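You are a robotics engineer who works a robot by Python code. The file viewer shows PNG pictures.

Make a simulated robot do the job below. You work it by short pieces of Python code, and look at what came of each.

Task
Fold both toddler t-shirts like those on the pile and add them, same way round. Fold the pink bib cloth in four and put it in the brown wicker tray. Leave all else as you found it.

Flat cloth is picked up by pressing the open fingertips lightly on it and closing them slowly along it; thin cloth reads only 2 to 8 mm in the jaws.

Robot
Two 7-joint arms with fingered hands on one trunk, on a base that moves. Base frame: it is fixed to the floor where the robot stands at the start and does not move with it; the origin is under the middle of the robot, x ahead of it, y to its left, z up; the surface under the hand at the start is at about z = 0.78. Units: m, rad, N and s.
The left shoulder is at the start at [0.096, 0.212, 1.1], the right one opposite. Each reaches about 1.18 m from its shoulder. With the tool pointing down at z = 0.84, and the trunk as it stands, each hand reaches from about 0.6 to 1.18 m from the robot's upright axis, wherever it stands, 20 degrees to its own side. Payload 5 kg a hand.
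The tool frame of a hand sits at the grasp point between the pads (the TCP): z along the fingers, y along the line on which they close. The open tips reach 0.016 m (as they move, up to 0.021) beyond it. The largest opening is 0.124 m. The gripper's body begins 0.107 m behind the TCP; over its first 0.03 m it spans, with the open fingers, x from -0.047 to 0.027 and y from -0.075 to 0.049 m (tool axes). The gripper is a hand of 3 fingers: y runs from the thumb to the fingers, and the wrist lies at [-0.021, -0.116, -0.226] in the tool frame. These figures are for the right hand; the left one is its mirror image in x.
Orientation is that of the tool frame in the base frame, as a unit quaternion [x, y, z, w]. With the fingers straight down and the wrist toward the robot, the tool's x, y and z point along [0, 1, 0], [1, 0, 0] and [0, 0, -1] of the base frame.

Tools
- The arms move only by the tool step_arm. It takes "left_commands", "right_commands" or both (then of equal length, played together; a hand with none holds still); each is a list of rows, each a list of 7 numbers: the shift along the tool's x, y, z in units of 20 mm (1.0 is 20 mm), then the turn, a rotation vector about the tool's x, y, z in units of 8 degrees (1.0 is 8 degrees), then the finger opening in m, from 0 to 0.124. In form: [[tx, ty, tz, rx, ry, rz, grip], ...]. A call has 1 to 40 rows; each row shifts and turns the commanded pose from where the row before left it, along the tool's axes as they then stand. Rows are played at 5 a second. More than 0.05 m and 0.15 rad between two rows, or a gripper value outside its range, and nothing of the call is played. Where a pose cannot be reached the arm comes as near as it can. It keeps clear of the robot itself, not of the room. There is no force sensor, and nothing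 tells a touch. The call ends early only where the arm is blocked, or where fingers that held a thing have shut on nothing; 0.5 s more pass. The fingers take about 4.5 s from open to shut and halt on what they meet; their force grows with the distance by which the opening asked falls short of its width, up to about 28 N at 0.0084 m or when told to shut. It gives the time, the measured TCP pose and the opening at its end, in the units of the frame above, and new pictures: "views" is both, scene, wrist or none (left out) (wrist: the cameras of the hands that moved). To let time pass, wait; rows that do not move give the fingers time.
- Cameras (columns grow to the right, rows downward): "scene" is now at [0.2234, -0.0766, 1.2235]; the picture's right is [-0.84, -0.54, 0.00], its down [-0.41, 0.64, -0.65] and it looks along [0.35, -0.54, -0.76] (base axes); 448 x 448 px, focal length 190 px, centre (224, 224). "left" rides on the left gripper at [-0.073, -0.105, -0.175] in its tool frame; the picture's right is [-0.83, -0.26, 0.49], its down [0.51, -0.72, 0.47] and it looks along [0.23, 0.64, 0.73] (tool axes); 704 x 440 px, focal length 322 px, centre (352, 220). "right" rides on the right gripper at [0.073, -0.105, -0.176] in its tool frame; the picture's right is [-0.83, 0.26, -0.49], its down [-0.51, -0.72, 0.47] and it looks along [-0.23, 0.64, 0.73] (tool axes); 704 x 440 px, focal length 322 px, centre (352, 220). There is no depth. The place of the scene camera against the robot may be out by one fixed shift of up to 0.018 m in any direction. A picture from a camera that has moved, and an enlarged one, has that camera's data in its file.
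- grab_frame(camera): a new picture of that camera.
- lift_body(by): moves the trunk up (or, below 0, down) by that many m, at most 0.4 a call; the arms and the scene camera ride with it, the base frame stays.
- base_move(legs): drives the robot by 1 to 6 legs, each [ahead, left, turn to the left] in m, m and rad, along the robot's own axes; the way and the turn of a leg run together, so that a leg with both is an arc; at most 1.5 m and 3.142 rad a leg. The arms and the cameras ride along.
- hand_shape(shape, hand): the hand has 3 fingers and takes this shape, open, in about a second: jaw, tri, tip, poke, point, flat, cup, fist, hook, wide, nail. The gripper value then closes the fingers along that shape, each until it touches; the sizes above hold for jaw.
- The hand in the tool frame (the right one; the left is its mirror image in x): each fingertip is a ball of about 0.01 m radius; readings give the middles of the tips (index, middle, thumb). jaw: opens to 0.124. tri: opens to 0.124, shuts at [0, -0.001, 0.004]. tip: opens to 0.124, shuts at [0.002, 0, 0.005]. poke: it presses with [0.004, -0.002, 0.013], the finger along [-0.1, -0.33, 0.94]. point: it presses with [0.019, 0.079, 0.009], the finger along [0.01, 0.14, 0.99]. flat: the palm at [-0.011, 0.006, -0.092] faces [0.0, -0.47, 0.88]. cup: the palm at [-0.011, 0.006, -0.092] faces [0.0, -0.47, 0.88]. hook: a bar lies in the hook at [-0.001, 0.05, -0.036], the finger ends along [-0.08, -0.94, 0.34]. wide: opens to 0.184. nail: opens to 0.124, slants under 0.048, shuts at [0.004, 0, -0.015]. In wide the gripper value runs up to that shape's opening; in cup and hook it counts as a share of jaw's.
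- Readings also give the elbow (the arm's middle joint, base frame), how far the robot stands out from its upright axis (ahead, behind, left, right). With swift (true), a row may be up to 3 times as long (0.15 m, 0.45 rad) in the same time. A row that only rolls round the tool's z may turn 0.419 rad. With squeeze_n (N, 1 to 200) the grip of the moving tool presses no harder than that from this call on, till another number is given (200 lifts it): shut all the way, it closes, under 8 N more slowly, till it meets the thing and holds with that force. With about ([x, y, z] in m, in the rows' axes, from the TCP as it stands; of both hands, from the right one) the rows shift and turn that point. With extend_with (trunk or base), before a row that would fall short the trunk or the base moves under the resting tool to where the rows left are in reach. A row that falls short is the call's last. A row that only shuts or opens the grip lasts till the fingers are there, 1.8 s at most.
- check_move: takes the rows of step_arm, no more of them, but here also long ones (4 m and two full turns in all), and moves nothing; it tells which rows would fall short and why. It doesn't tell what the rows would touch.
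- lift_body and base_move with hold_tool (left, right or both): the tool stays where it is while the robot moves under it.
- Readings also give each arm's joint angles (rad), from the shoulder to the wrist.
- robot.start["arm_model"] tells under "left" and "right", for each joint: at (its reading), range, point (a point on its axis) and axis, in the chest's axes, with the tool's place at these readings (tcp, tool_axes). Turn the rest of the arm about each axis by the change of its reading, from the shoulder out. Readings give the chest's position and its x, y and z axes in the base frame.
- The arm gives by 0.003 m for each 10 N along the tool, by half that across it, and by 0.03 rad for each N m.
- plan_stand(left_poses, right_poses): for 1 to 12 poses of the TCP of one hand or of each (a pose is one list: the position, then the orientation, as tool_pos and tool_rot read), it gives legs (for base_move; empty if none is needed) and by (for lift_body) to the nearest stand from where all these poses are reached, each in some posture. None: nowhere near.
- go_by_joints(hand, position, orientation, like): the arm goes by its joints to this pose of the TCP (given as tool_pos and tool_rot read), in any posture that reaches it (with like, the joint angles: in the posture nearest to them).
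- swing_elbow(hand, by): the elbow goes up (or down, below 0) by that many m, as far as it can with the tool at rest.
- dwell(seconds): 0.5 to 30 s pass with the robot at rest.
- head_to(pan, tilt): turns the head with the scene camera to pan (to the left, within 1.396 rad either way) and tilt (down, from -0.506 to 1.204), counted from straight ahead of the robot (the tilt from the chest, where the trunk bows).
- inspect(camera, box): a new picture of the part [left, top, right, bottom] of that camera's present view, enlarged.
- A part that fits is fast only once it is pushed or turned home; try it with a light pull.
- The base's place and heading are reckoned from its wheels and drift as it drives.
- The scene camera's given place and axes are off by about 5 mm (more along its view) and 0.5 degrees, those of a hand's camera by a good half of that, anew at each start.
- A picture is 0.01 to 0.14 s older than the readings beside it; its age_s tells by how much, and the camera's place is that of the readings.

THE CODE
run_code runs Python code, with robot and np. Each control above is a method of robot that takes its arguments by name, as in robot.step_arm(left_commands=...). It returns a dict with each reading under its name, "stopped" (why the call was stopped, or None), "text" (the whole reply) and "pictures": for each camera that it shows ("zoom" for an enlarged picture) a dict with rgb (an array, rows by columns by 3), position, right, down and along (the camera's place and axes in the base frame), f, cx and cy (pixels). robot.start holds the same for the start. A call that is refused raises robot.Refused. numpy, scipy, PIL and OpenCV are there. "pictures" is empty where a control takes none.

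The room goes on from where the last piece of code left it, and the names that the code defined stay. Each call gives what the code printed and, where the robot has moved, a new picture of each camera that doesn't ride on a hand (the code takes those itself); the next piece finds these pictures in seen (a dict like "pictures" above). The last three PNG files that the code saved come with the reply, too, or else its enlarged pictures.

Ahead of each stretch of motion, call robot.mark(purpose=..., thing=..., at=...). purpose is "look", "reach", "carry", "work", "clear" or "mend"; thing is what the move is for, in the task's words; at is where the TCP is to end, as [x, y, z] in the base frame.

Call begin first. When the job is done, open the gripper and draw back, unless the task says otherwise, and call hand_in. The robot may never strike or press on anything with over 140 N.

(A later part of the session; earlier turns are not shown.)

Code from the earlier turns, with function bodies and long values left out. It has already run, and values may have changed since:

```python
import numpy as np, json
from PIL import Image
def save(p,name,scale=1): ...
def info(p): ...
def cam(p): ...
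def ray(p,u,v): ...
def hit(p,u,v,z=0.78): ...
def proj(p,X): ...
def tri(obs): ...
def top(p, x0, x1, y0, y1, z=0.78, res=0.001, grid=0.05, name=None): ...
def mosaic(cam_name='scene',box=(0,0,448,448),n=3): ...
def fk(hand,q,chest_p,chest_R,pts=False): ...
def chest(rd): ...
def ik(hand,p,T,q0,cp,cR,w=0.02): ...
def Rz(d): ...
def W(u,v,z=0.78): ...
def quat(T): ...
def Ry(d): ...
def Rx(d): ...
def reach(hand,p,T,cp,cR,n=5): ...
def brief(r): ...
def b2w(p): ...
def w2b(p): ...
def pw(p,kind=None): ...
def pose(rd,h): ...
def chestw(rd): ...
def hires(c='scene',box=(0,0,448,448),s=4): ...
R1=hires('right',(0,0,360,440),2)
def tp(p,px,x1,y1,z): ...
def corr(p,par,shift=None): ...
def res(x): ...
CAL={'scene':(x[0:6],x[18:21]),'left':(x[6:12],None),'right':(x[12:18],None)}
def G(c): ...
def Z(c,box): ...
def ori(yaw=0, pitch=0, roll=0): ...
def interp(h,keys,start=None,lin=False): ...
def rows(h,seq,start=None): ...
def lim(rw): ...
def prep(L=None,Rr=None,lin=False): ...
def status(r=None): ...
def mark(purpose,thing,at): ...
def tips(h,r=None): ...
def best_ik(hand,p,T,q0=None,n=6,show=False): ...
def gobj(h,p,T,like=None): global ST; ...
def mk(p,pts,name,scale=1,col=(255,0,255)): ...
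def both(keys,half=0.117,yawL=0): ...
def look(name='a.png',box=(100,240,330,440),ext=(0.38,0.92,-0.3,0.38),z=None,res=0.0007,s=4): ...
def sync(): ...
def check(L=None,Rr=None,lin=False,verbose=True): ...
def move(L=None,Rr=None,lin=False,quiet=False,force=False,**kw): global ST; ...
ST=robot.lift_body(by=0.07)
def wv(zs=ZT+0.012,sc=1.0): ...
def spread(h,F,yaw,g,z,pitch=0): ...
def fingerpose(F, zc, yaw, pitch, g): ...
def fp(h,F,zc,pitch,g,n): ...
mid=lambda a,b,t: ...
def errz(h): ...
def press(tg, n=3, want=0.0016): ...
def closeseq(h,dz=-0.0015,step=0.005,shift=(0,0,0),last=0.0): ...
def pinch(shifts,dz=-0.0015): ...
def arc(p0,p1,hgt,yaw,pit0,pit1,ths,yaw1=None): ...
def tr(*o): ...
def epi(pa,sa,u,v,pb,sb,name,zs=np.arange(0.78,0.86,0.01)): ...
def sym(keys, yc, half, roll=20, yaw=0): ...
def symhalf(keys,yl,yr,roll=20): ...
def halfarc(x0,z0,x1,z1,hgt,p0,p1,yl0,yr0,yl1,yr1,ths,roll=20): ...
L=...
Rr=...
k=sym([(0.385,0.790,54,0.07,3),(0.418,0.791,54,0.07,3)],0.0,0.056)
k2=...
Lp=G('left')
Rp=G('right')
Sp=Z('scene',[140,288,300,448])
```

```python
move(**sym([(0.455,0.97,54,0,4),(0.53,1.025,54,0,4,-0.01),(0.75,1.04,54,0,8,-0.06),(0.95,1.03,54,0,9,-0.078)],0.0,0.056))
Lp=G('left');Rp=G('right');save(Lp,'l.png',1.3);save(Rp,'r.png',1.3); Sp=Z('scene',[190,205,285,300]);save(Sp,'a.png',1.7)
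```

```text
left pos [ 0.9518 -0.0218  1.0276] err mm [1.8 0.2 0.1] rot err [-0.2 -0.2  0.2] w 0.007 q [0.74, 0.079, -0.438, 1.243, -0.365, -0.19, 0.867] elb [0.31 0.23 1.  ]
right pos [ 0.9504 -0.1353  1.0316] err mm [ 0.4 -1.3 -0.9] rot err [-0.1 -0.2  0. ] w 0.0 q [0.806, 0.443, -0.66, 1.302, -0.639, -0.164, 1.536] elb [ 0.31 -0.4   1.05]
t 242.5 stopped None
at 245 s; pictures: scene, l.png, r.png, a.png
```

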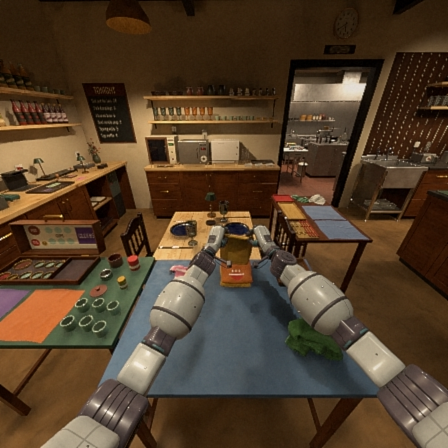

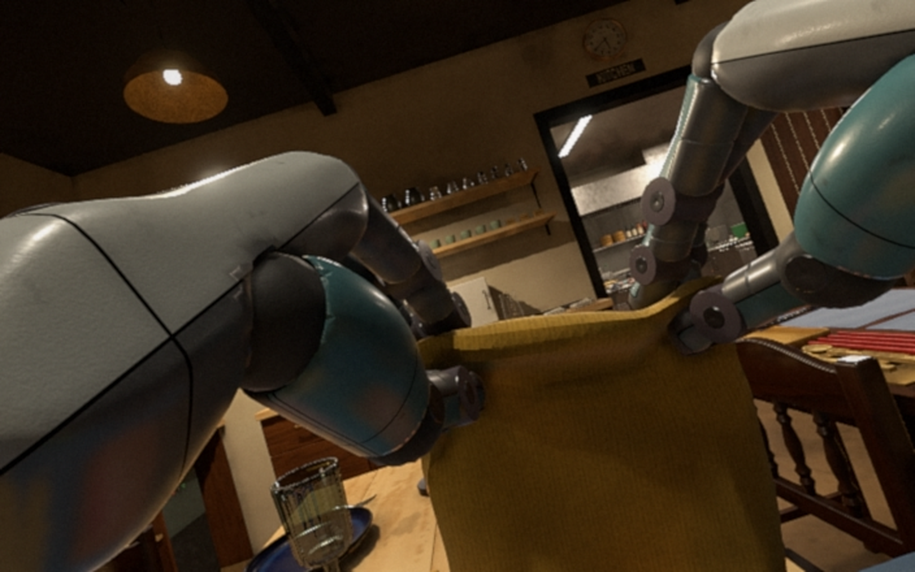

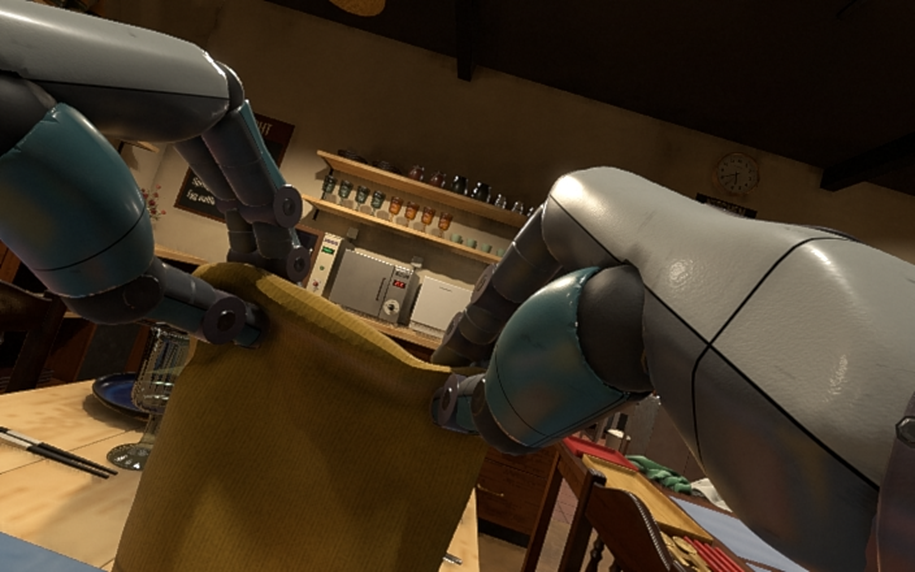

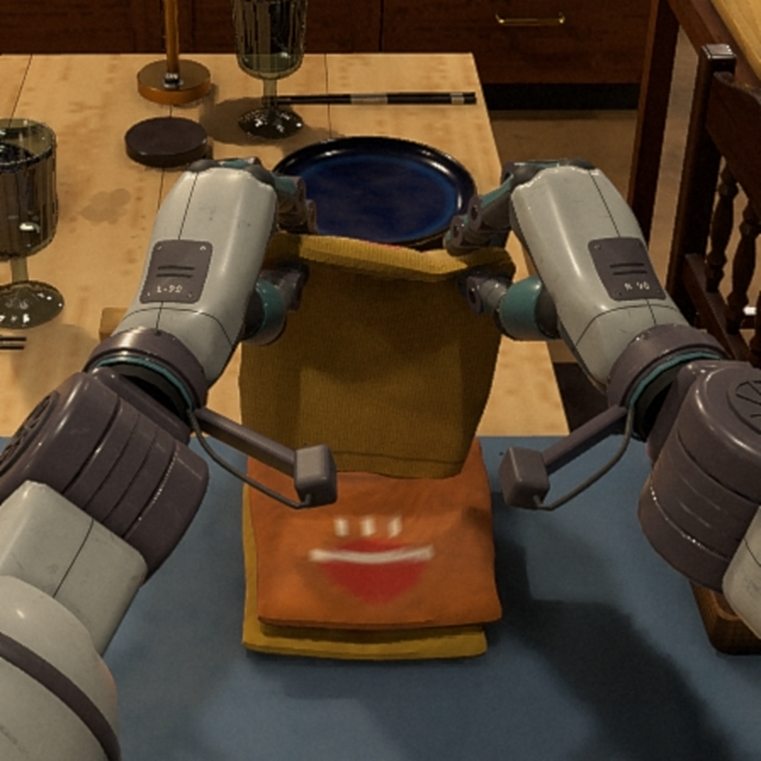

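```python
for z in(0.855,0.865,0.875): print(hit(Sp,380/1.7,474/1.7,z).round(3),hit(Sp,462/1.7,474/1.7,z).round(3),hit(Sp,245/1.7,455/1.7,z).round(3))
Lz=Z('left',[300,330,640,440]); 
k=sym([(1.01,1.015,54,0,3),(1.025,0.992,54,0,2),(0.995,0.955,54,0,3),(0.945,0.908,53,0,4)],-0.078,0.056)
check(**k)
```

```text
[ 0.953 -0.082  0.855] [ 0.953 -0.137  0.855] [0.974 0.01  0.855]
[ 0.942 -0.081  0.865] [ 0.941 -0.136  0.865] [0.962 0.009 0.865]
[ 0.93  -0.08   0.875] [ 0.93  -0.134  0.875] [0.95  0.009 0.875]
rows 12 {'left': (0.0256, 0.004), 'right': (0.0256, 0.004)} every row is in reach
at 245 s; pictures: scene, 495_zoom.png
```

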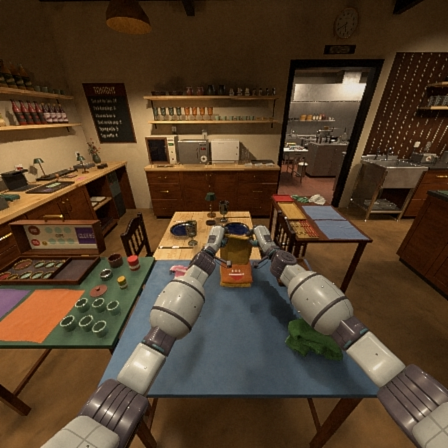

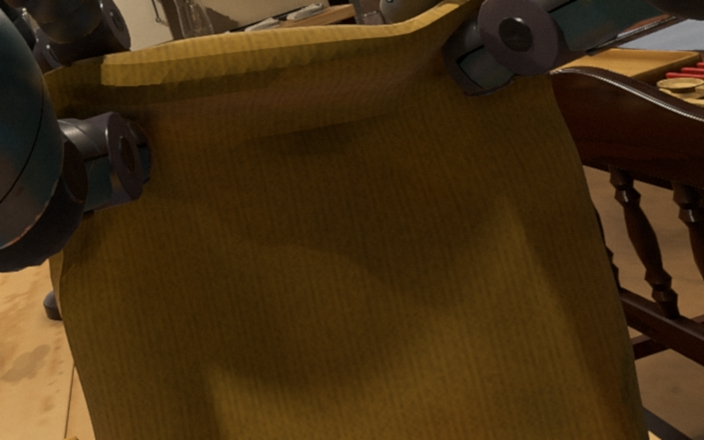

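```python
k=sym([(1.02,1.022,54,0,4),(1.038,1.010,54,0,2),(1.018,0.988,54,0,2),(0.982,0.955,54,0,3),(0.935,0.908,53,0,4)],-0.078,0.056)
move(**k)
Lp=G('left');Rp=G('right');save(Lp,'l.png',1.3);save(Rp,'r.png',1.3); Sp=Z('scene',[195,225,280,310]);save(Sp,'a.png',1.7)
```

```text
left pos [ 0.9365 -0.0223  0.906 ] err mm [ 1.5 -0.3  0.5] rot err [-0.3  0.1 -0.1] w 0.007 q [0.654, -0.037, -0.276, 1.051, -0.435, 0.045, 0.75] elb [0.28 0.18 0.98]
right pos [ 0.9355 -0.1351  0.9092] err mm [ 0.5 -1.1 -1.3] rot err [-0.  -0.1  0.1] w 0.0 q [0.642, 0.215, -0.328, 1.117, -0.742, 0.098, 1.286] elb [ 0.27 -0.3   0.98]
t 249.2 stopped None
at 249 s; pictures: scene, l.png, r.png, a.png
```

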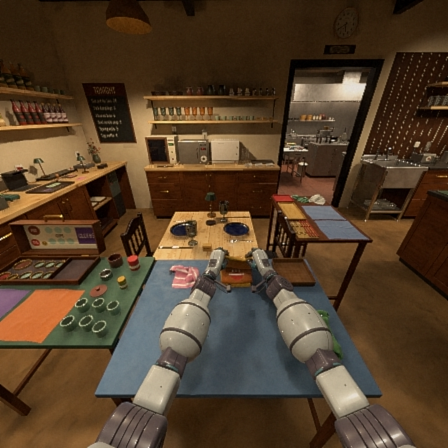

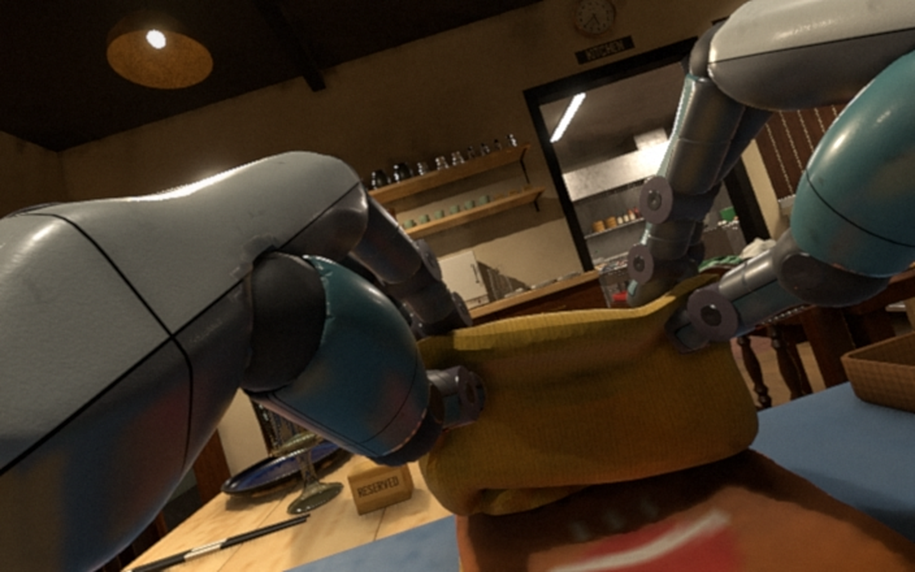

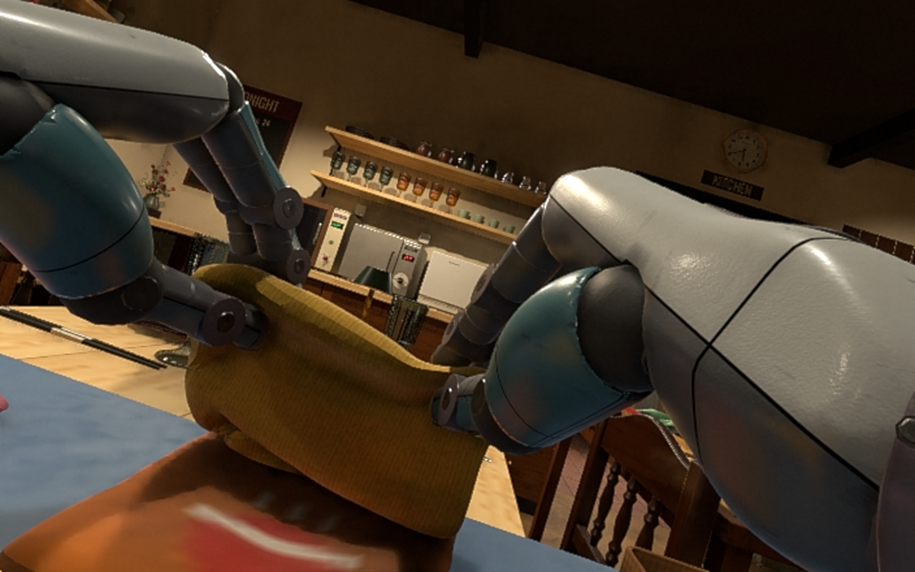

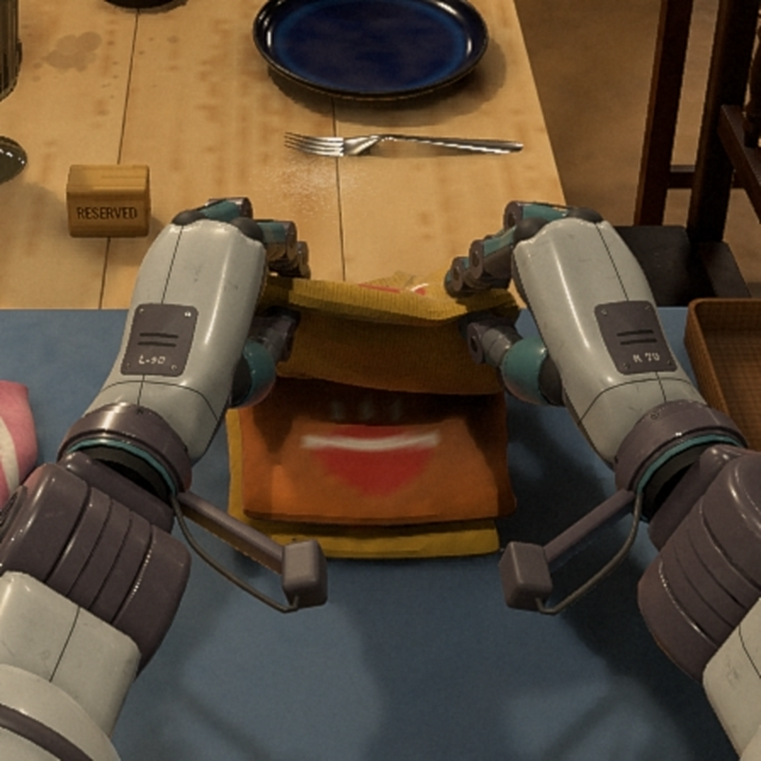

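```python
k=sym([(0.905,0.895,52,0,3),(0.882,0.872,50,0,3)],-0.078,0.056)
move(**k)
Lp=G('left');Rp=G('right');save(Lp,'l.png',1.3);save(Rp,'r.png',1.3); Sp=Z('scene',[195,225,280,310]);save(Sp,'a.png',1.7)
```

```text
left pos [ 0.8828 -0.0217  0.8708] err mm [0.8 0.3 1.3] rot err [-0.3  0.1 -0.1] w 0.007 q [0.538, -0.002, -0.314, 1.189, -0.41, -0.028, 0.757] elb [0.23 0.2  0.95]
right pos [ 0.8816 -0.135   0.8734] err mm [-0.4 -1.  -1.1] rot err [ 0.1  0.2 -0.2] w 0.0 q [0.539, 0.283, -0.393, 1.251, -0.696, 0.009, 1.318] elb [ 0.22 -0.33  0.96]
t 251.7 stopped None
at 254 s; pictures: scene, l.png, r.png, a.png
```

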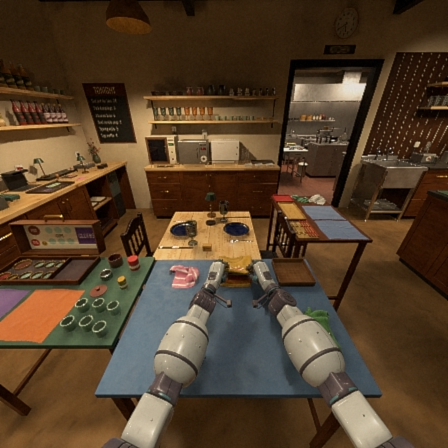

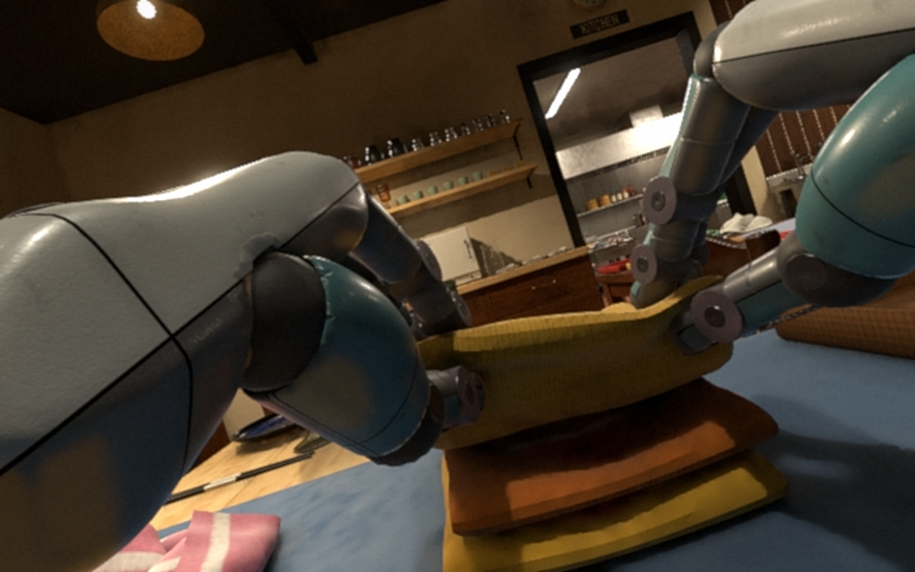

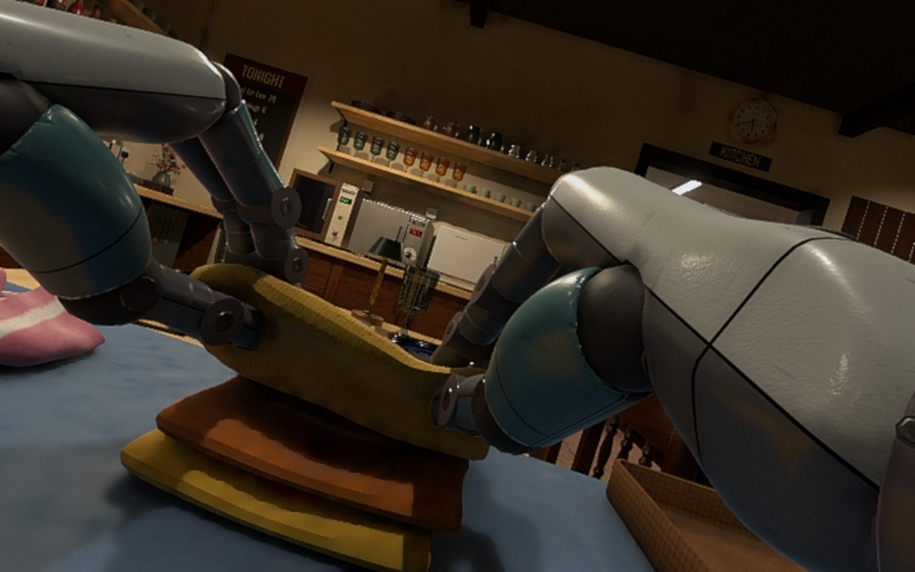

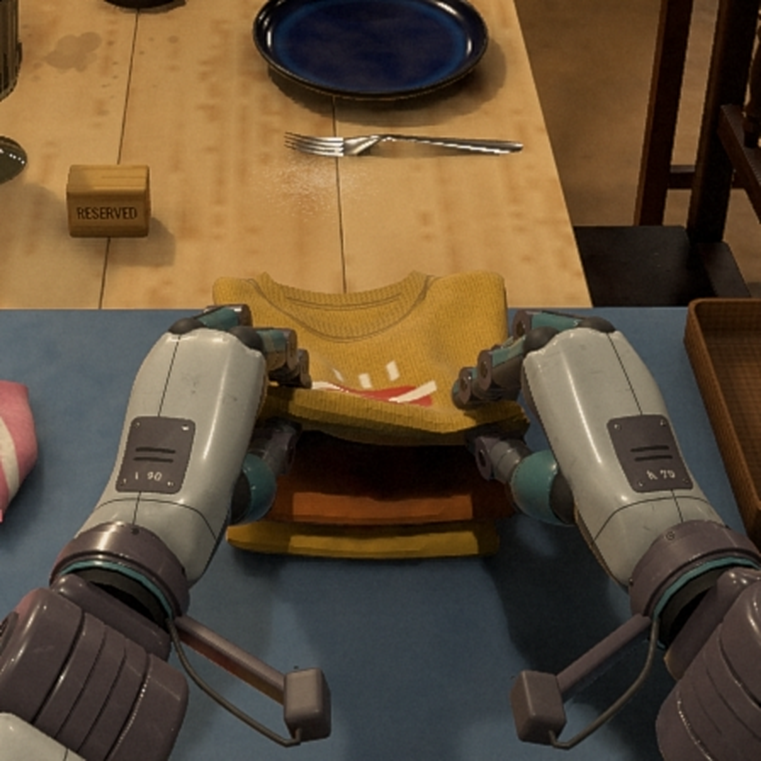

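```python
print(hit(Sp,215/1.7,280/1.7,0.835).round(3),hit(Sp,500/1.7,275/1.7,0.835).round(3),hit(Sp,245/1.7,515/1.7,0.81).round(3),hit(Sp,510/1.7,510/1.7,0.81).round(3))
move(**sym([(0.872,0.852,48,0,2),(0.868,0.838,46,0,2)],-0.078,0.056),quiet=True)
mark('clear','folded yellow t-shirt',(0.70,-0.2,0.92))
try: move(**sym([(0.869,0.841,46,0.022,3),(0.862,0.843,46,0.036,3),(0.835,0.845,45,0.04,3),(0.79,0.865,38,0.04,3,-0.078,0.07),(0.70,0.92,15,0.04,5,-0.04,0.20)],-0.078,0.056))
except RuntimeError as e: print(e)
Lp=G('left');Rp=G('right');save(Lp,'l.png',1.3);save(Rp,'r.png',1.3); Sp=Z('scene',[200,230,275,305]);save(Sp,'a.png',1.7)
```

```text
[1.047 0.02  0.835] [ 1.05  -0.168  0.835] [ 0.865 -0.     0.81 ] [ 0.868 -0.152  0.81 ]
Traceback (most recent call last):
  File "code76", line 5, in <module>
    try: move(**sym([(0.869,0.841,46,0.022,3),(0.862,0.843,46,0.036,3),(0.835,0.845,45,0.04,3),(0.79,0.865,38,0.04,3,-0.078,0.07),(0.70,0.92,15,0.04,5,-0.04,0.20)],-0.078,0.056))
         ~~~~^^^^^^^^^^^^^^^^^^^^^^^^^^^^^^^^^^^^^^^^^^^^^^^^^^^^^^^^^^^^^^^^^^^^^^^^^^^^^^^^^^^^^^^^^^^^^^^^^^^^^^^^^^^^^^^^^^^^^^^^^^^^^^^^^^^^^^^^^^^^^^^^^^^^^^^^^^^^^^^^^^^^^
  File "code25", line 22, in move
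    assert a<=0.05*k and b<=0.15*k,(h,a,b)
           ^^^^^^^^^^^^^^^^^^^^^^^
AssertionError: ('left', np.float64(0.0546), np.float64(0.08))
at 260 s; pictures: scene
```

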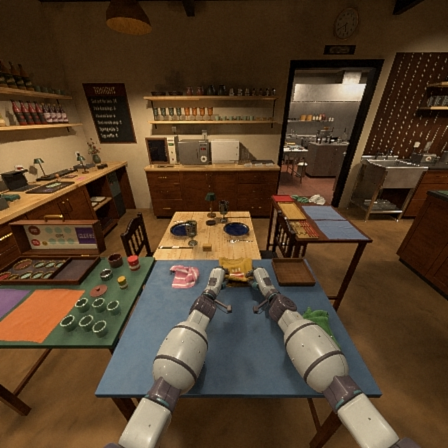

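```python
try: move(**sym([(0.869,0.841,46,0.022,3),(0.862,0.843,46,0.036,3),(0.835,0.846,44,0.04,3),(0.795,0.87,35,0.04,3,-0.078,0.07),(0.72,0.93,10,0.04,7,-0.06,0.18)],-0.078,0.056))
except RuntimeError as e: print(e)
Lp=G('left');Rp=G('right');save(Lp,'l.png',1.3);save(Rp,'r.png',1.3); Sp=Z('scene',[200,230,275,305]);save(Sp,'a.png',1.7)
```

```text
left pos [0.7211 0.1198 0.9275] err mm [ 1.1 -0.2 -0. ] rot err [-0. -0. -0.] w 0.0408 q [0.564, 0.567, -0.555, 1.82, 0.478, -1.0, 0.752] elb [0.21 0.45 1.01]
right pos [ 0.7198 -0.2407  0.9322] err mm [-0.2 -0.7 -0.3] rot err [ 0.3 -0.2 -0.2] w 0.04 q [0.995, 1.026, -1.21, 1.794, 0.648, -0.609, 1.14] elb [ 0.23 -0.6   1.2 ]
t 265.4 stopped None
at 265 s; pictures: scene, l.png, r.png, a.png
```

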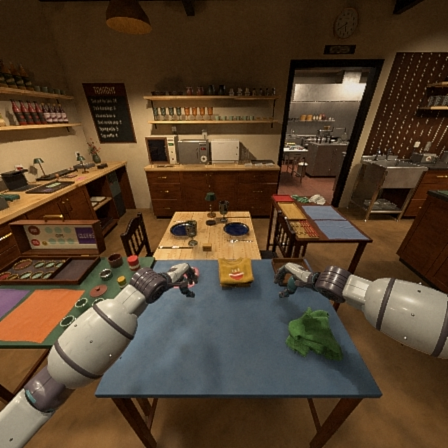

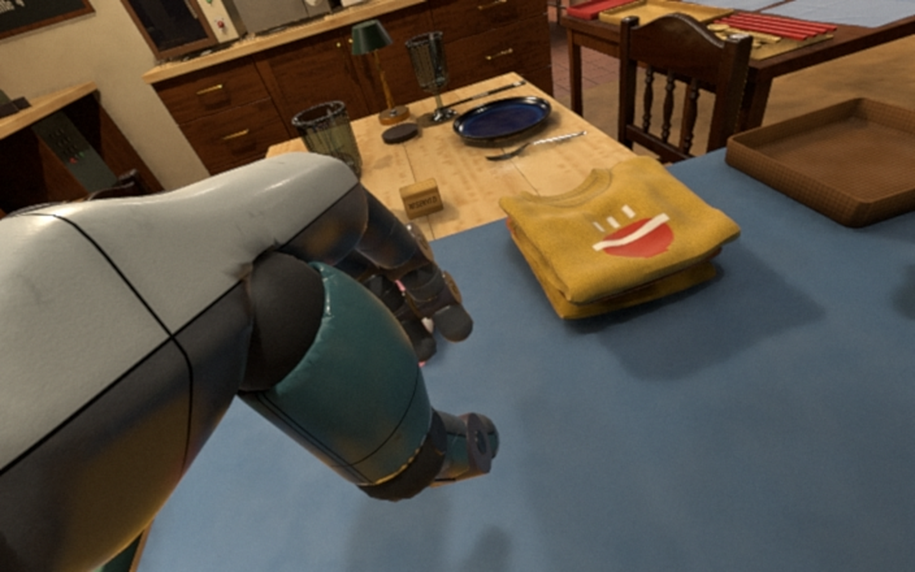

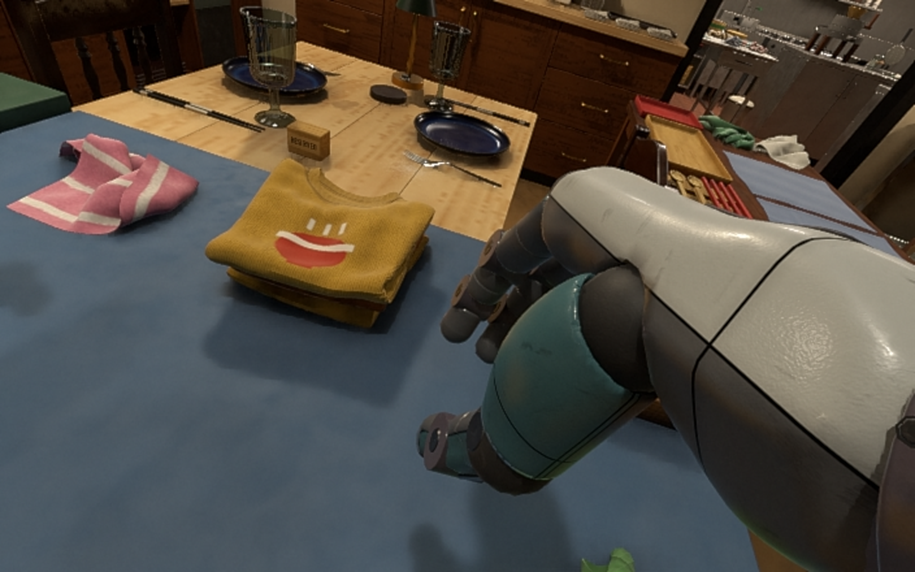

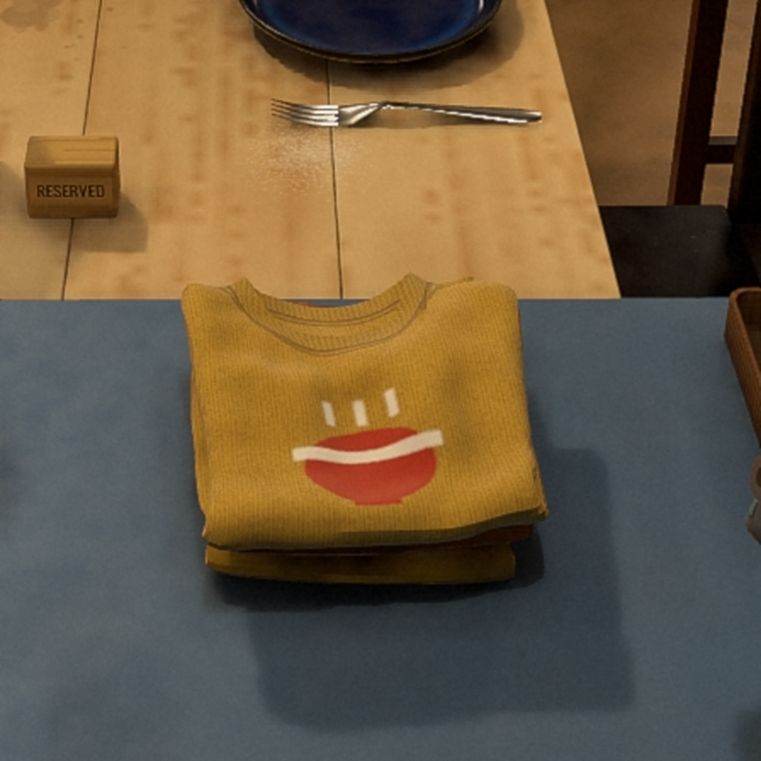

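```python
Sg=Z('scene',[277,297,352,372]);save(Sg,'a.png',2.2)
a=Z('left',[370,100,590,260]); b=Z('right',[140,110,350,260])
Image.fromarray(np.vstack([a['rgb'],b['rgb']]).astype(np.uint8)).save('b.png')
R1c=dict(R1); im=Image.fromarray(R1['rgb']).crop((100,360,540,690)).resize((1100,825),Image.LANCZOS); im.save('c.png')
```

```text
at 265 s; pictures: a.png, b.png, c.png
```

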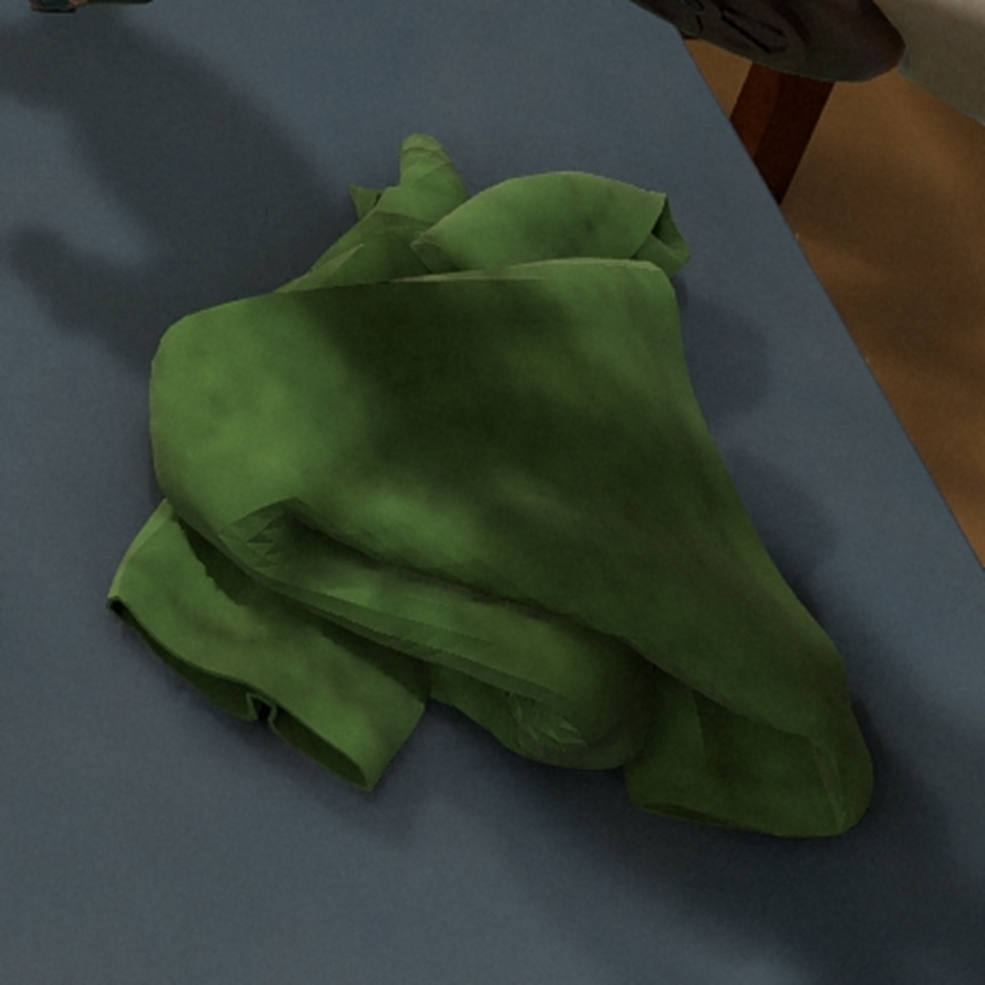

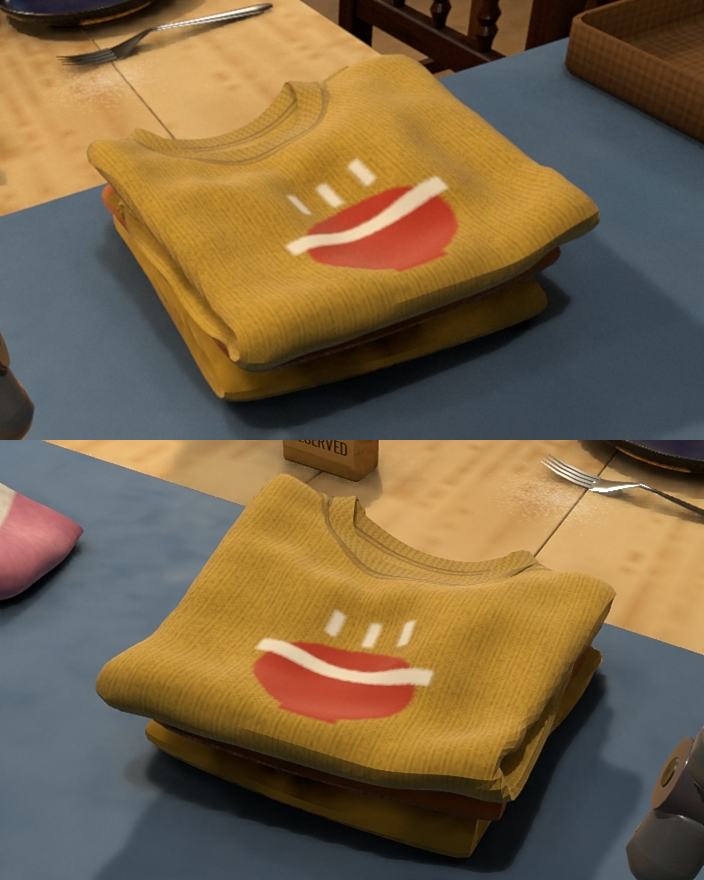

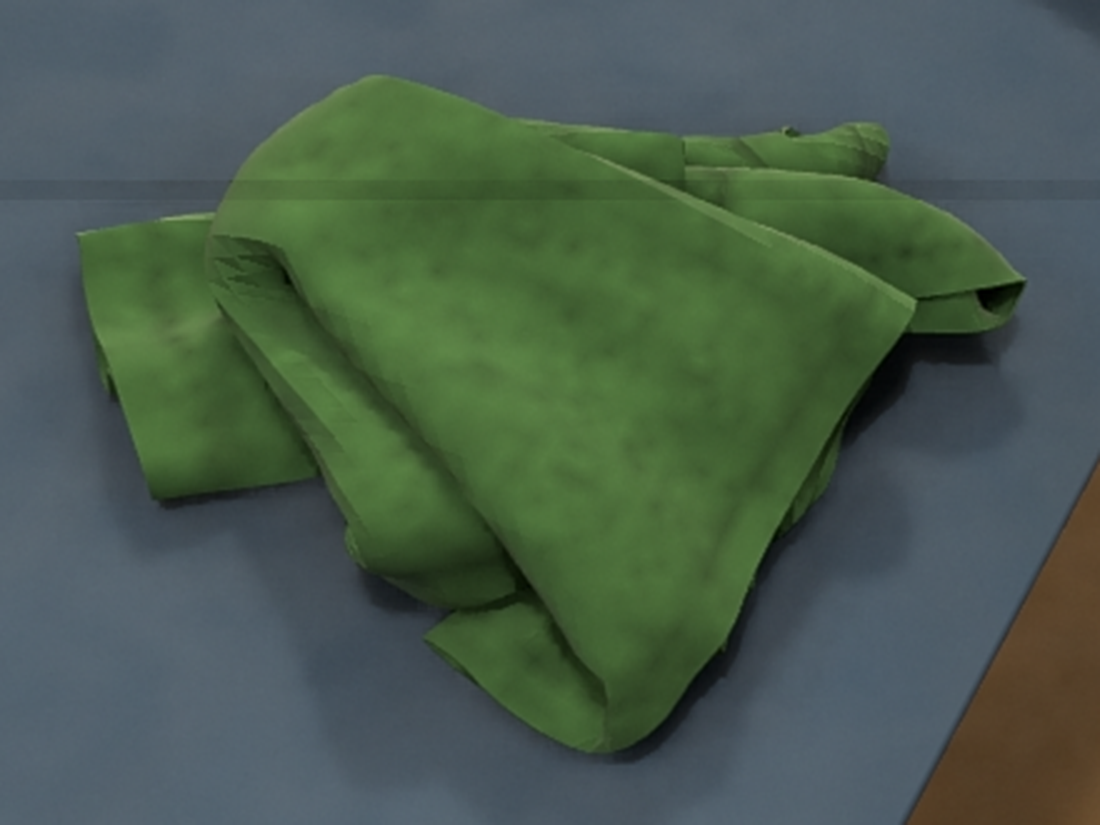

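```python
R1c=corr(R1,*CAL['right'])
def c2(u,v): return (R1c,1,100+u/2.5,360+v/2.5)
A_=tr((Sg,2.2,668,272),c2(915,305)); B_=tr((Sg,2.2,630,798),c2(425,638))
tr((Sg,2.2,842,833),c2(600,750)); tr((Sg,2.2,666,195),c2(1023,281)); tr((Sg,2.2,109,597),c2(78,234)); tr((Sg,2.2,370,789),c2(155,499)); tr((Sg,2.2,295,500),c2(278,245))
for uv in[(690,390),(730,490),(790,600)]:
    for z in(0.81,0.82,0.83): 
        X=hit(Sg,uv[0]/2.2,uv[1]/2.2,z); print(uv,X.round(3),((proj(R1c,X)-[100,360])*2.5).round())
```

```text
[ 0.653  -0.4344  0.8291] [0.0012 0.0012]
[ 0.5232 -0.3741  0.7852] [0.0007 0.0007]
[ 0.5153 -0.4279  0.7847] [0.0002 0.0002]
[ 0.6919 -0.4582  0.8099] [0.0004 0.0004]
[ 0.5749 -0.2434  0.7921] [0.0001 0.0001]
[ 0.5253 -0.302   0.7879] [0. 0.]
[ 0.5817 -0.2931  0.8292] [0.0004 0.0004]
(690, 390) [ 0.625 -0.433  0.81 ] [851. 403.]
(690, 390) [ 0.619 -0.428  0.82 ] [829. 397.]
(690, 390) [ 0.613 -0.422  0.83 ] [805. 392.]
(730, 490) [ 0.594 -0.43   0.81 ] [785. 482.]
(730, 490) [ 0.589 -0.425  0.82 ] [761. 477.]
(730, 490) [ 0.583 -0.419  0.83 ] [736. 473.]
(790, 600) [ 0.563 -0.432  0.81 ] [727. 577.]
(790, 600) [ 0.557 -0.426  0.82 ] [701. 574.]
(790, 600) [ 0.552 -0.42   0.83 ] [674. 571.]
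at 265 s; pictures: none, as the robot has not moved
```

```python
mark('reach','green toddler t-shirt, hem corner',(0.64,-0.42,0.825))
Rr=[((0.69,-0.40,0.93),ori(45,20,10),0.045,7),((0.642,-0.50,0.87),ori(88,36,0),0.05,7)]
L=[((0.62,0.05,0.93),ori(-35,5,-5),0.04,14)]
move(L,Rr)
Rp=G('right');save(Rp,'r.png',1.4); Sg2=Z('scene',[277,297,352,372]);save(Sg2,'a.png',1.5)
```

```text
left pos [0.6203 0.0501 0.9301] err mm [0.3 0.1 0.1] rot err [-0.1  0.1  0.1] w 0.0408 q [0.691, 0.648, -0.787, 1.951, 0.735, -1.105, 0.314] elb [0.24 0.48 1.05]
right pos [ 0.6408 -0.5008  0.8704] err mm [-1.2 -0.8  0.4] rot err [ 0.3  0.  -0.3] w 0.0491 q [1.009, 0.785, -0.956, 0.456, 2.429, -1.796, -2.063] elb [ 0.3  -0.53  1.16]
t 269.0 stopped None
at 269 s; pictures: scene, r.png, a.png
```

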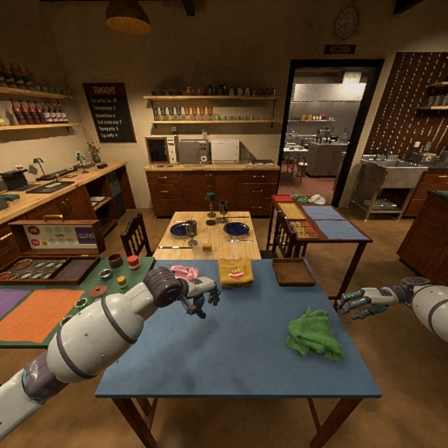

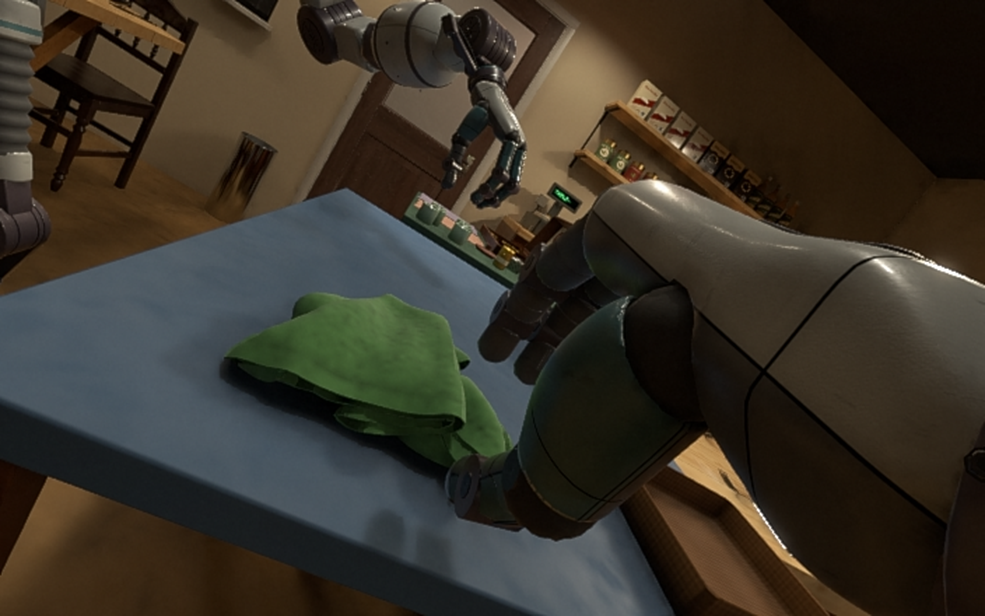

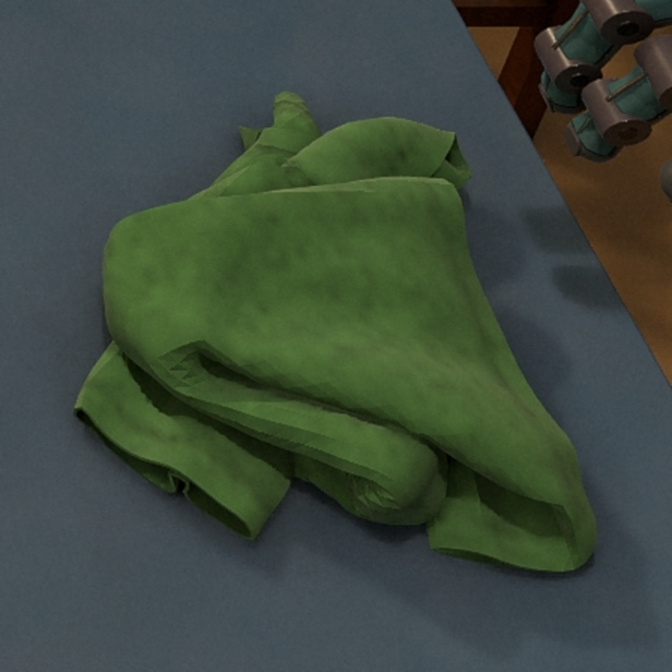

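```python
Rz1=Z('right',[150,200,374,340]); im=np.asarray(Rz1['rgb']).astype(float); im=255*(im/255)**0.6
Image.fromarray(im.astype(np.uint8)).resize((1267,792),Image.LANCZOS).save('r.png')
```

```text
at 269 s; pictures: r.png
```

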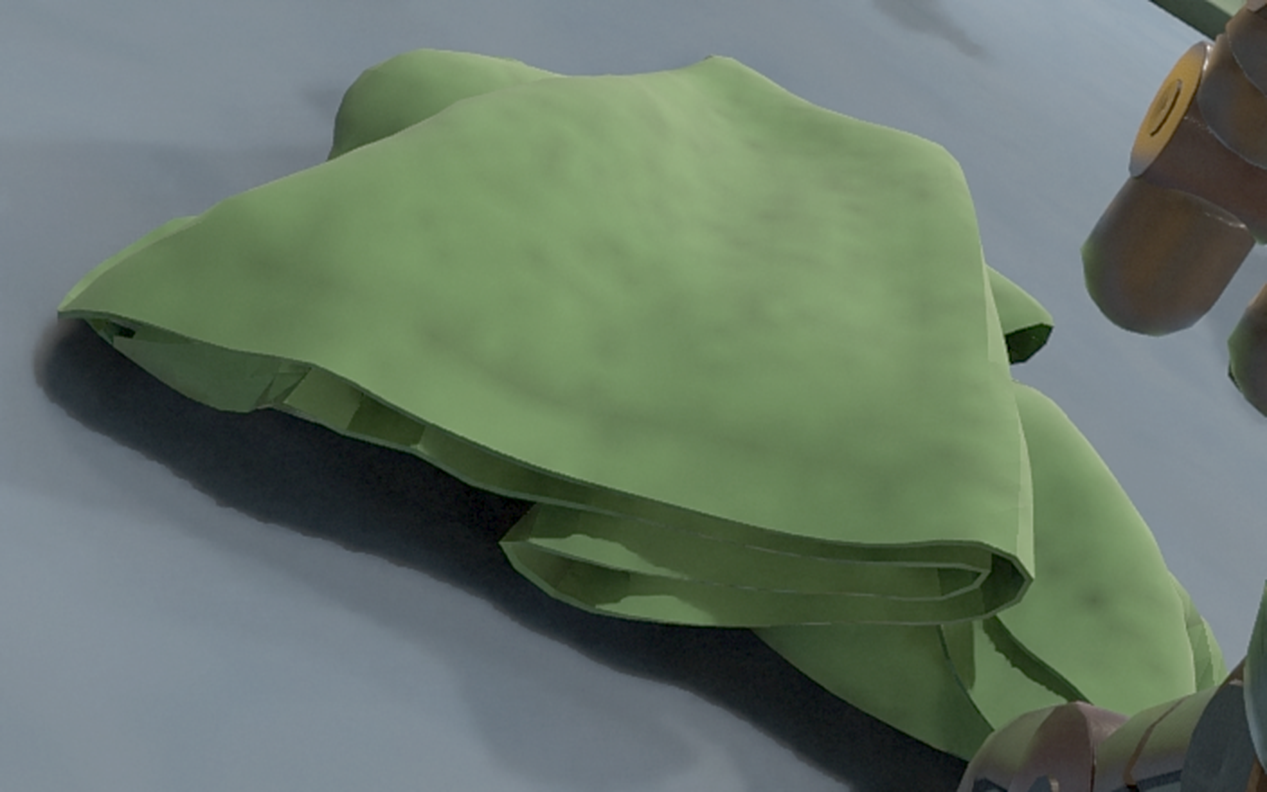

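```python
sil=np.array([(460,185),(463,225),(472,265),(490,315),(512,362),(540,410),(568,438),(590,500),(596,540)],float)/1.5
def match(pb,u,v,pa,curve):
    c,w=ray(pb,u,v); best=None
    dense=np.concatenate([np.linspace(curve[i],curve[i+1],30) for i in range(len(curve)-1)])
    for t in np.arange(0.1,0.9,0.0005):
        X=c+w*t; d=np.linalg.norm(dense-proj(pa,X),axis=1).min()
        if best is None or d<best[0]: best=(d,X)
    return best
for uv in[(60,315),(180,330),(310,365),(380,398),(450,435),(600,495),(800,530),(980,543),(270,407),(420,455),(500,543)]:
    d,X=match(Rz1,uv[0]/1.8,uv[1]/1.8,Sg2,sil); print(uv,X.round(3),round(d,1))
```

```text
(60, 315) [ 0.515 -0.439  0.79 ] 16.1
(180, 330) [ 0.529 -0.44   0.796] 0.5
(310, 365) [ 0.547 -0.441  0.801] 0.7
(380, 398) [ 0.558 -0.441  0.801] 0.3
(450, 435) [ 0.569 -0.438  0.799] 0.5
(600, 495) [ 0.593 -0.437  0.8  ] 0.4
(800, 530) [ 0.622 -0.435  0.808] 0.6
(980, 543) [ 0.647 -0.437  0.821] 0.4
(270, 407) [ 0.545 -0.444  0.794] 0.4
(420, 455) [ 0.567 -0.442  0.796] 0.4
(500, 543) [ 0.583 -0.443  0.789] 0.5
at 269 s; pictures: none, as the robot has not moved
```

```python
def thumbpose(Tc,T,g): return np.array(Tc)-T@np.array([0,-(g/2+0.0105),0.003])
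T=ori(88,36,0)
mark('reach','green toddler t-shirt, hem',(0.552,-0.41,0.80))
move(Rr=[(thumbpose((0.565,-0.49,0.812),T,0.062),T,0.062,4),(thumbpose((0.553,-0.468,0.7945),T,0.066),T,0.066,3),(thumbpose((0.553,-0.424,0.7938),T,0.066),T,0.066,5)])
print(tips('right').round(4))
Rp=G('right'); im=255*(np.asarray(Rp['rgb'])/255)**0.7; Image.fromarray(im.astype(np.uint8)).resize((986,616)).save('r.png'); Sg2=Z('scene',[277,297,352,372]);save(Sg2,'a.png',1.5)
```

```text
left pos [0.6207 0.05   0.9299] err mm [ 0.7  0.  -0.1] rot err [-0.1  0.1  0.1] w 0.0408 q [0.688, 0.648, -0.789, 1.948, 0.737, -1.103, 0.314] elb [0.24 0.48 1.05]
right pos [ 0.5532 -0.391   0.8217] err mm [-1.  -0.4 -0.1] rot err [ 0. -0.  0.] w 0.0651 q [0.642, 0.977, -0.859, 1.124, 2.51, -1.395, -1.974] elb [ 0.17 -0.59  1.13]
t 271.9 stopped None
[[ 0.5469 -0.3538  0.8418]
 [ 0.5702 -0.3558  0.8426]
 [ 0.5526 -0.4241  0.7944]]
at 272 s; pictures: scene, r.png, a.png
```

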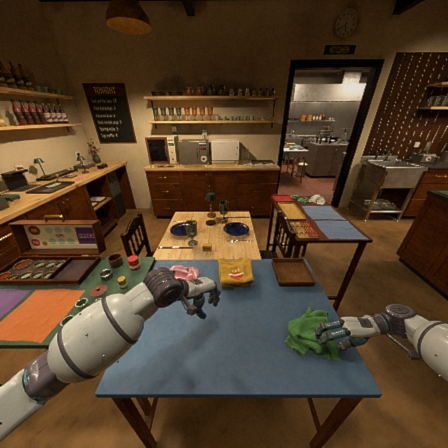

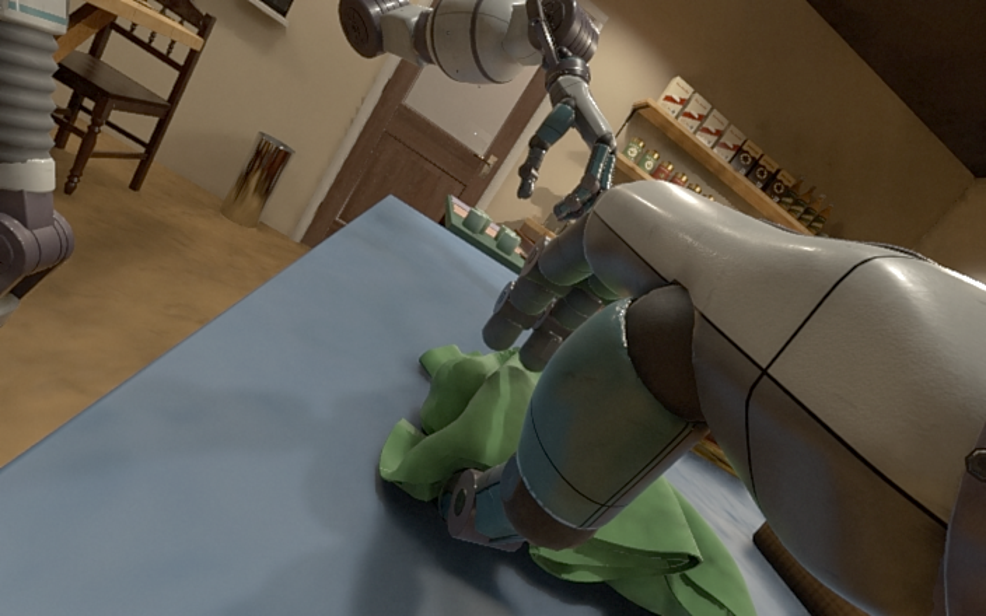

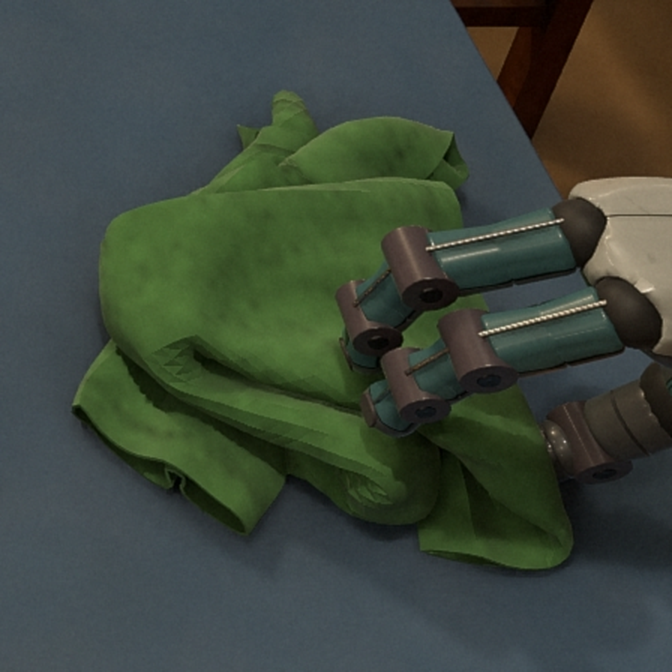

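```python
gs=list(np.arange(0.061,0.011,-0.005))
seq=[(thumbpose((0.553,-0.424+0.010*min(1,(i+1)/5),0.7938+0.002*(i+1)/len(gs)),T,g),T,float(g)) for i,g in enumerate(gs)]
seq+=[(seq[-1][0],T,0.0)]*3
move(Rr=seq); print(ST['right_fingertips'])
mark('work','green toddler t-shirt, lift and let hang',(0.62,-0.10,1.25))
move(Rr=[((0.555,-0.395,0.87),T,0,4)])
Rp=G('right'); im=255*(np.asarray(Rp['rgb'])/255)**0.7; Image.fromarray(im.astype(np.uint8)).resize((986,616)).save('r.png'); Sg2=Z('scene',[270,280,370,380]);save(Sg2,'a.png',1.5)
```

```text
left pos [0.6208 0.05   0.9301] err mm [ 0.8 -0.   0.1] rot err [-0.1  0.1  0.1] w 0.0408 q [0.689, 0.648, -0.789, 1.948, 0.737, -1.103, 0.314] elb [0.24 0.48 1.05]
right pos [ 0.5529 -0.4016  0.8092] err mm [-0.6 -0.8  0.1] rot err [ 0.2 -0.1 -0. ] w 0.0111 q [0.644, 0.956, -0.853, 1.065, 2.503, -1.429, -2.0] elb [ 0.18 -0.59  1.13]
t 275.2 stopped None
[[0.0096, 0.0128, 0.004], [-0.0158, 0.0153, 0.0028], [0.0002, -0.0064, 0.0012]]
left pos [0.6205 0.0501 0.9301] err mm [0.5 0.1 0.1] rot err [-0.1  0.1  0.1] w 0.0408 q [0.689, 0.648, -0.787, 1.95, 0.737, -1.105, 0.314] elb [0.24 0.48 1.05]
right pos [ 0.5538 -0.3963  0.8697] err mm [-1.2 -1.3 -0.3] rot err [ 0.2 -0.   0. ] w 0.0089 q [0.648, 1.045, -0.834, 1.222, 2.531, -1.379, -1.909] elb [ 0.16 -0.61  1.16]
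t 277.2 stopped None
at 277 s; pictures: scene, r.png, a.png
```

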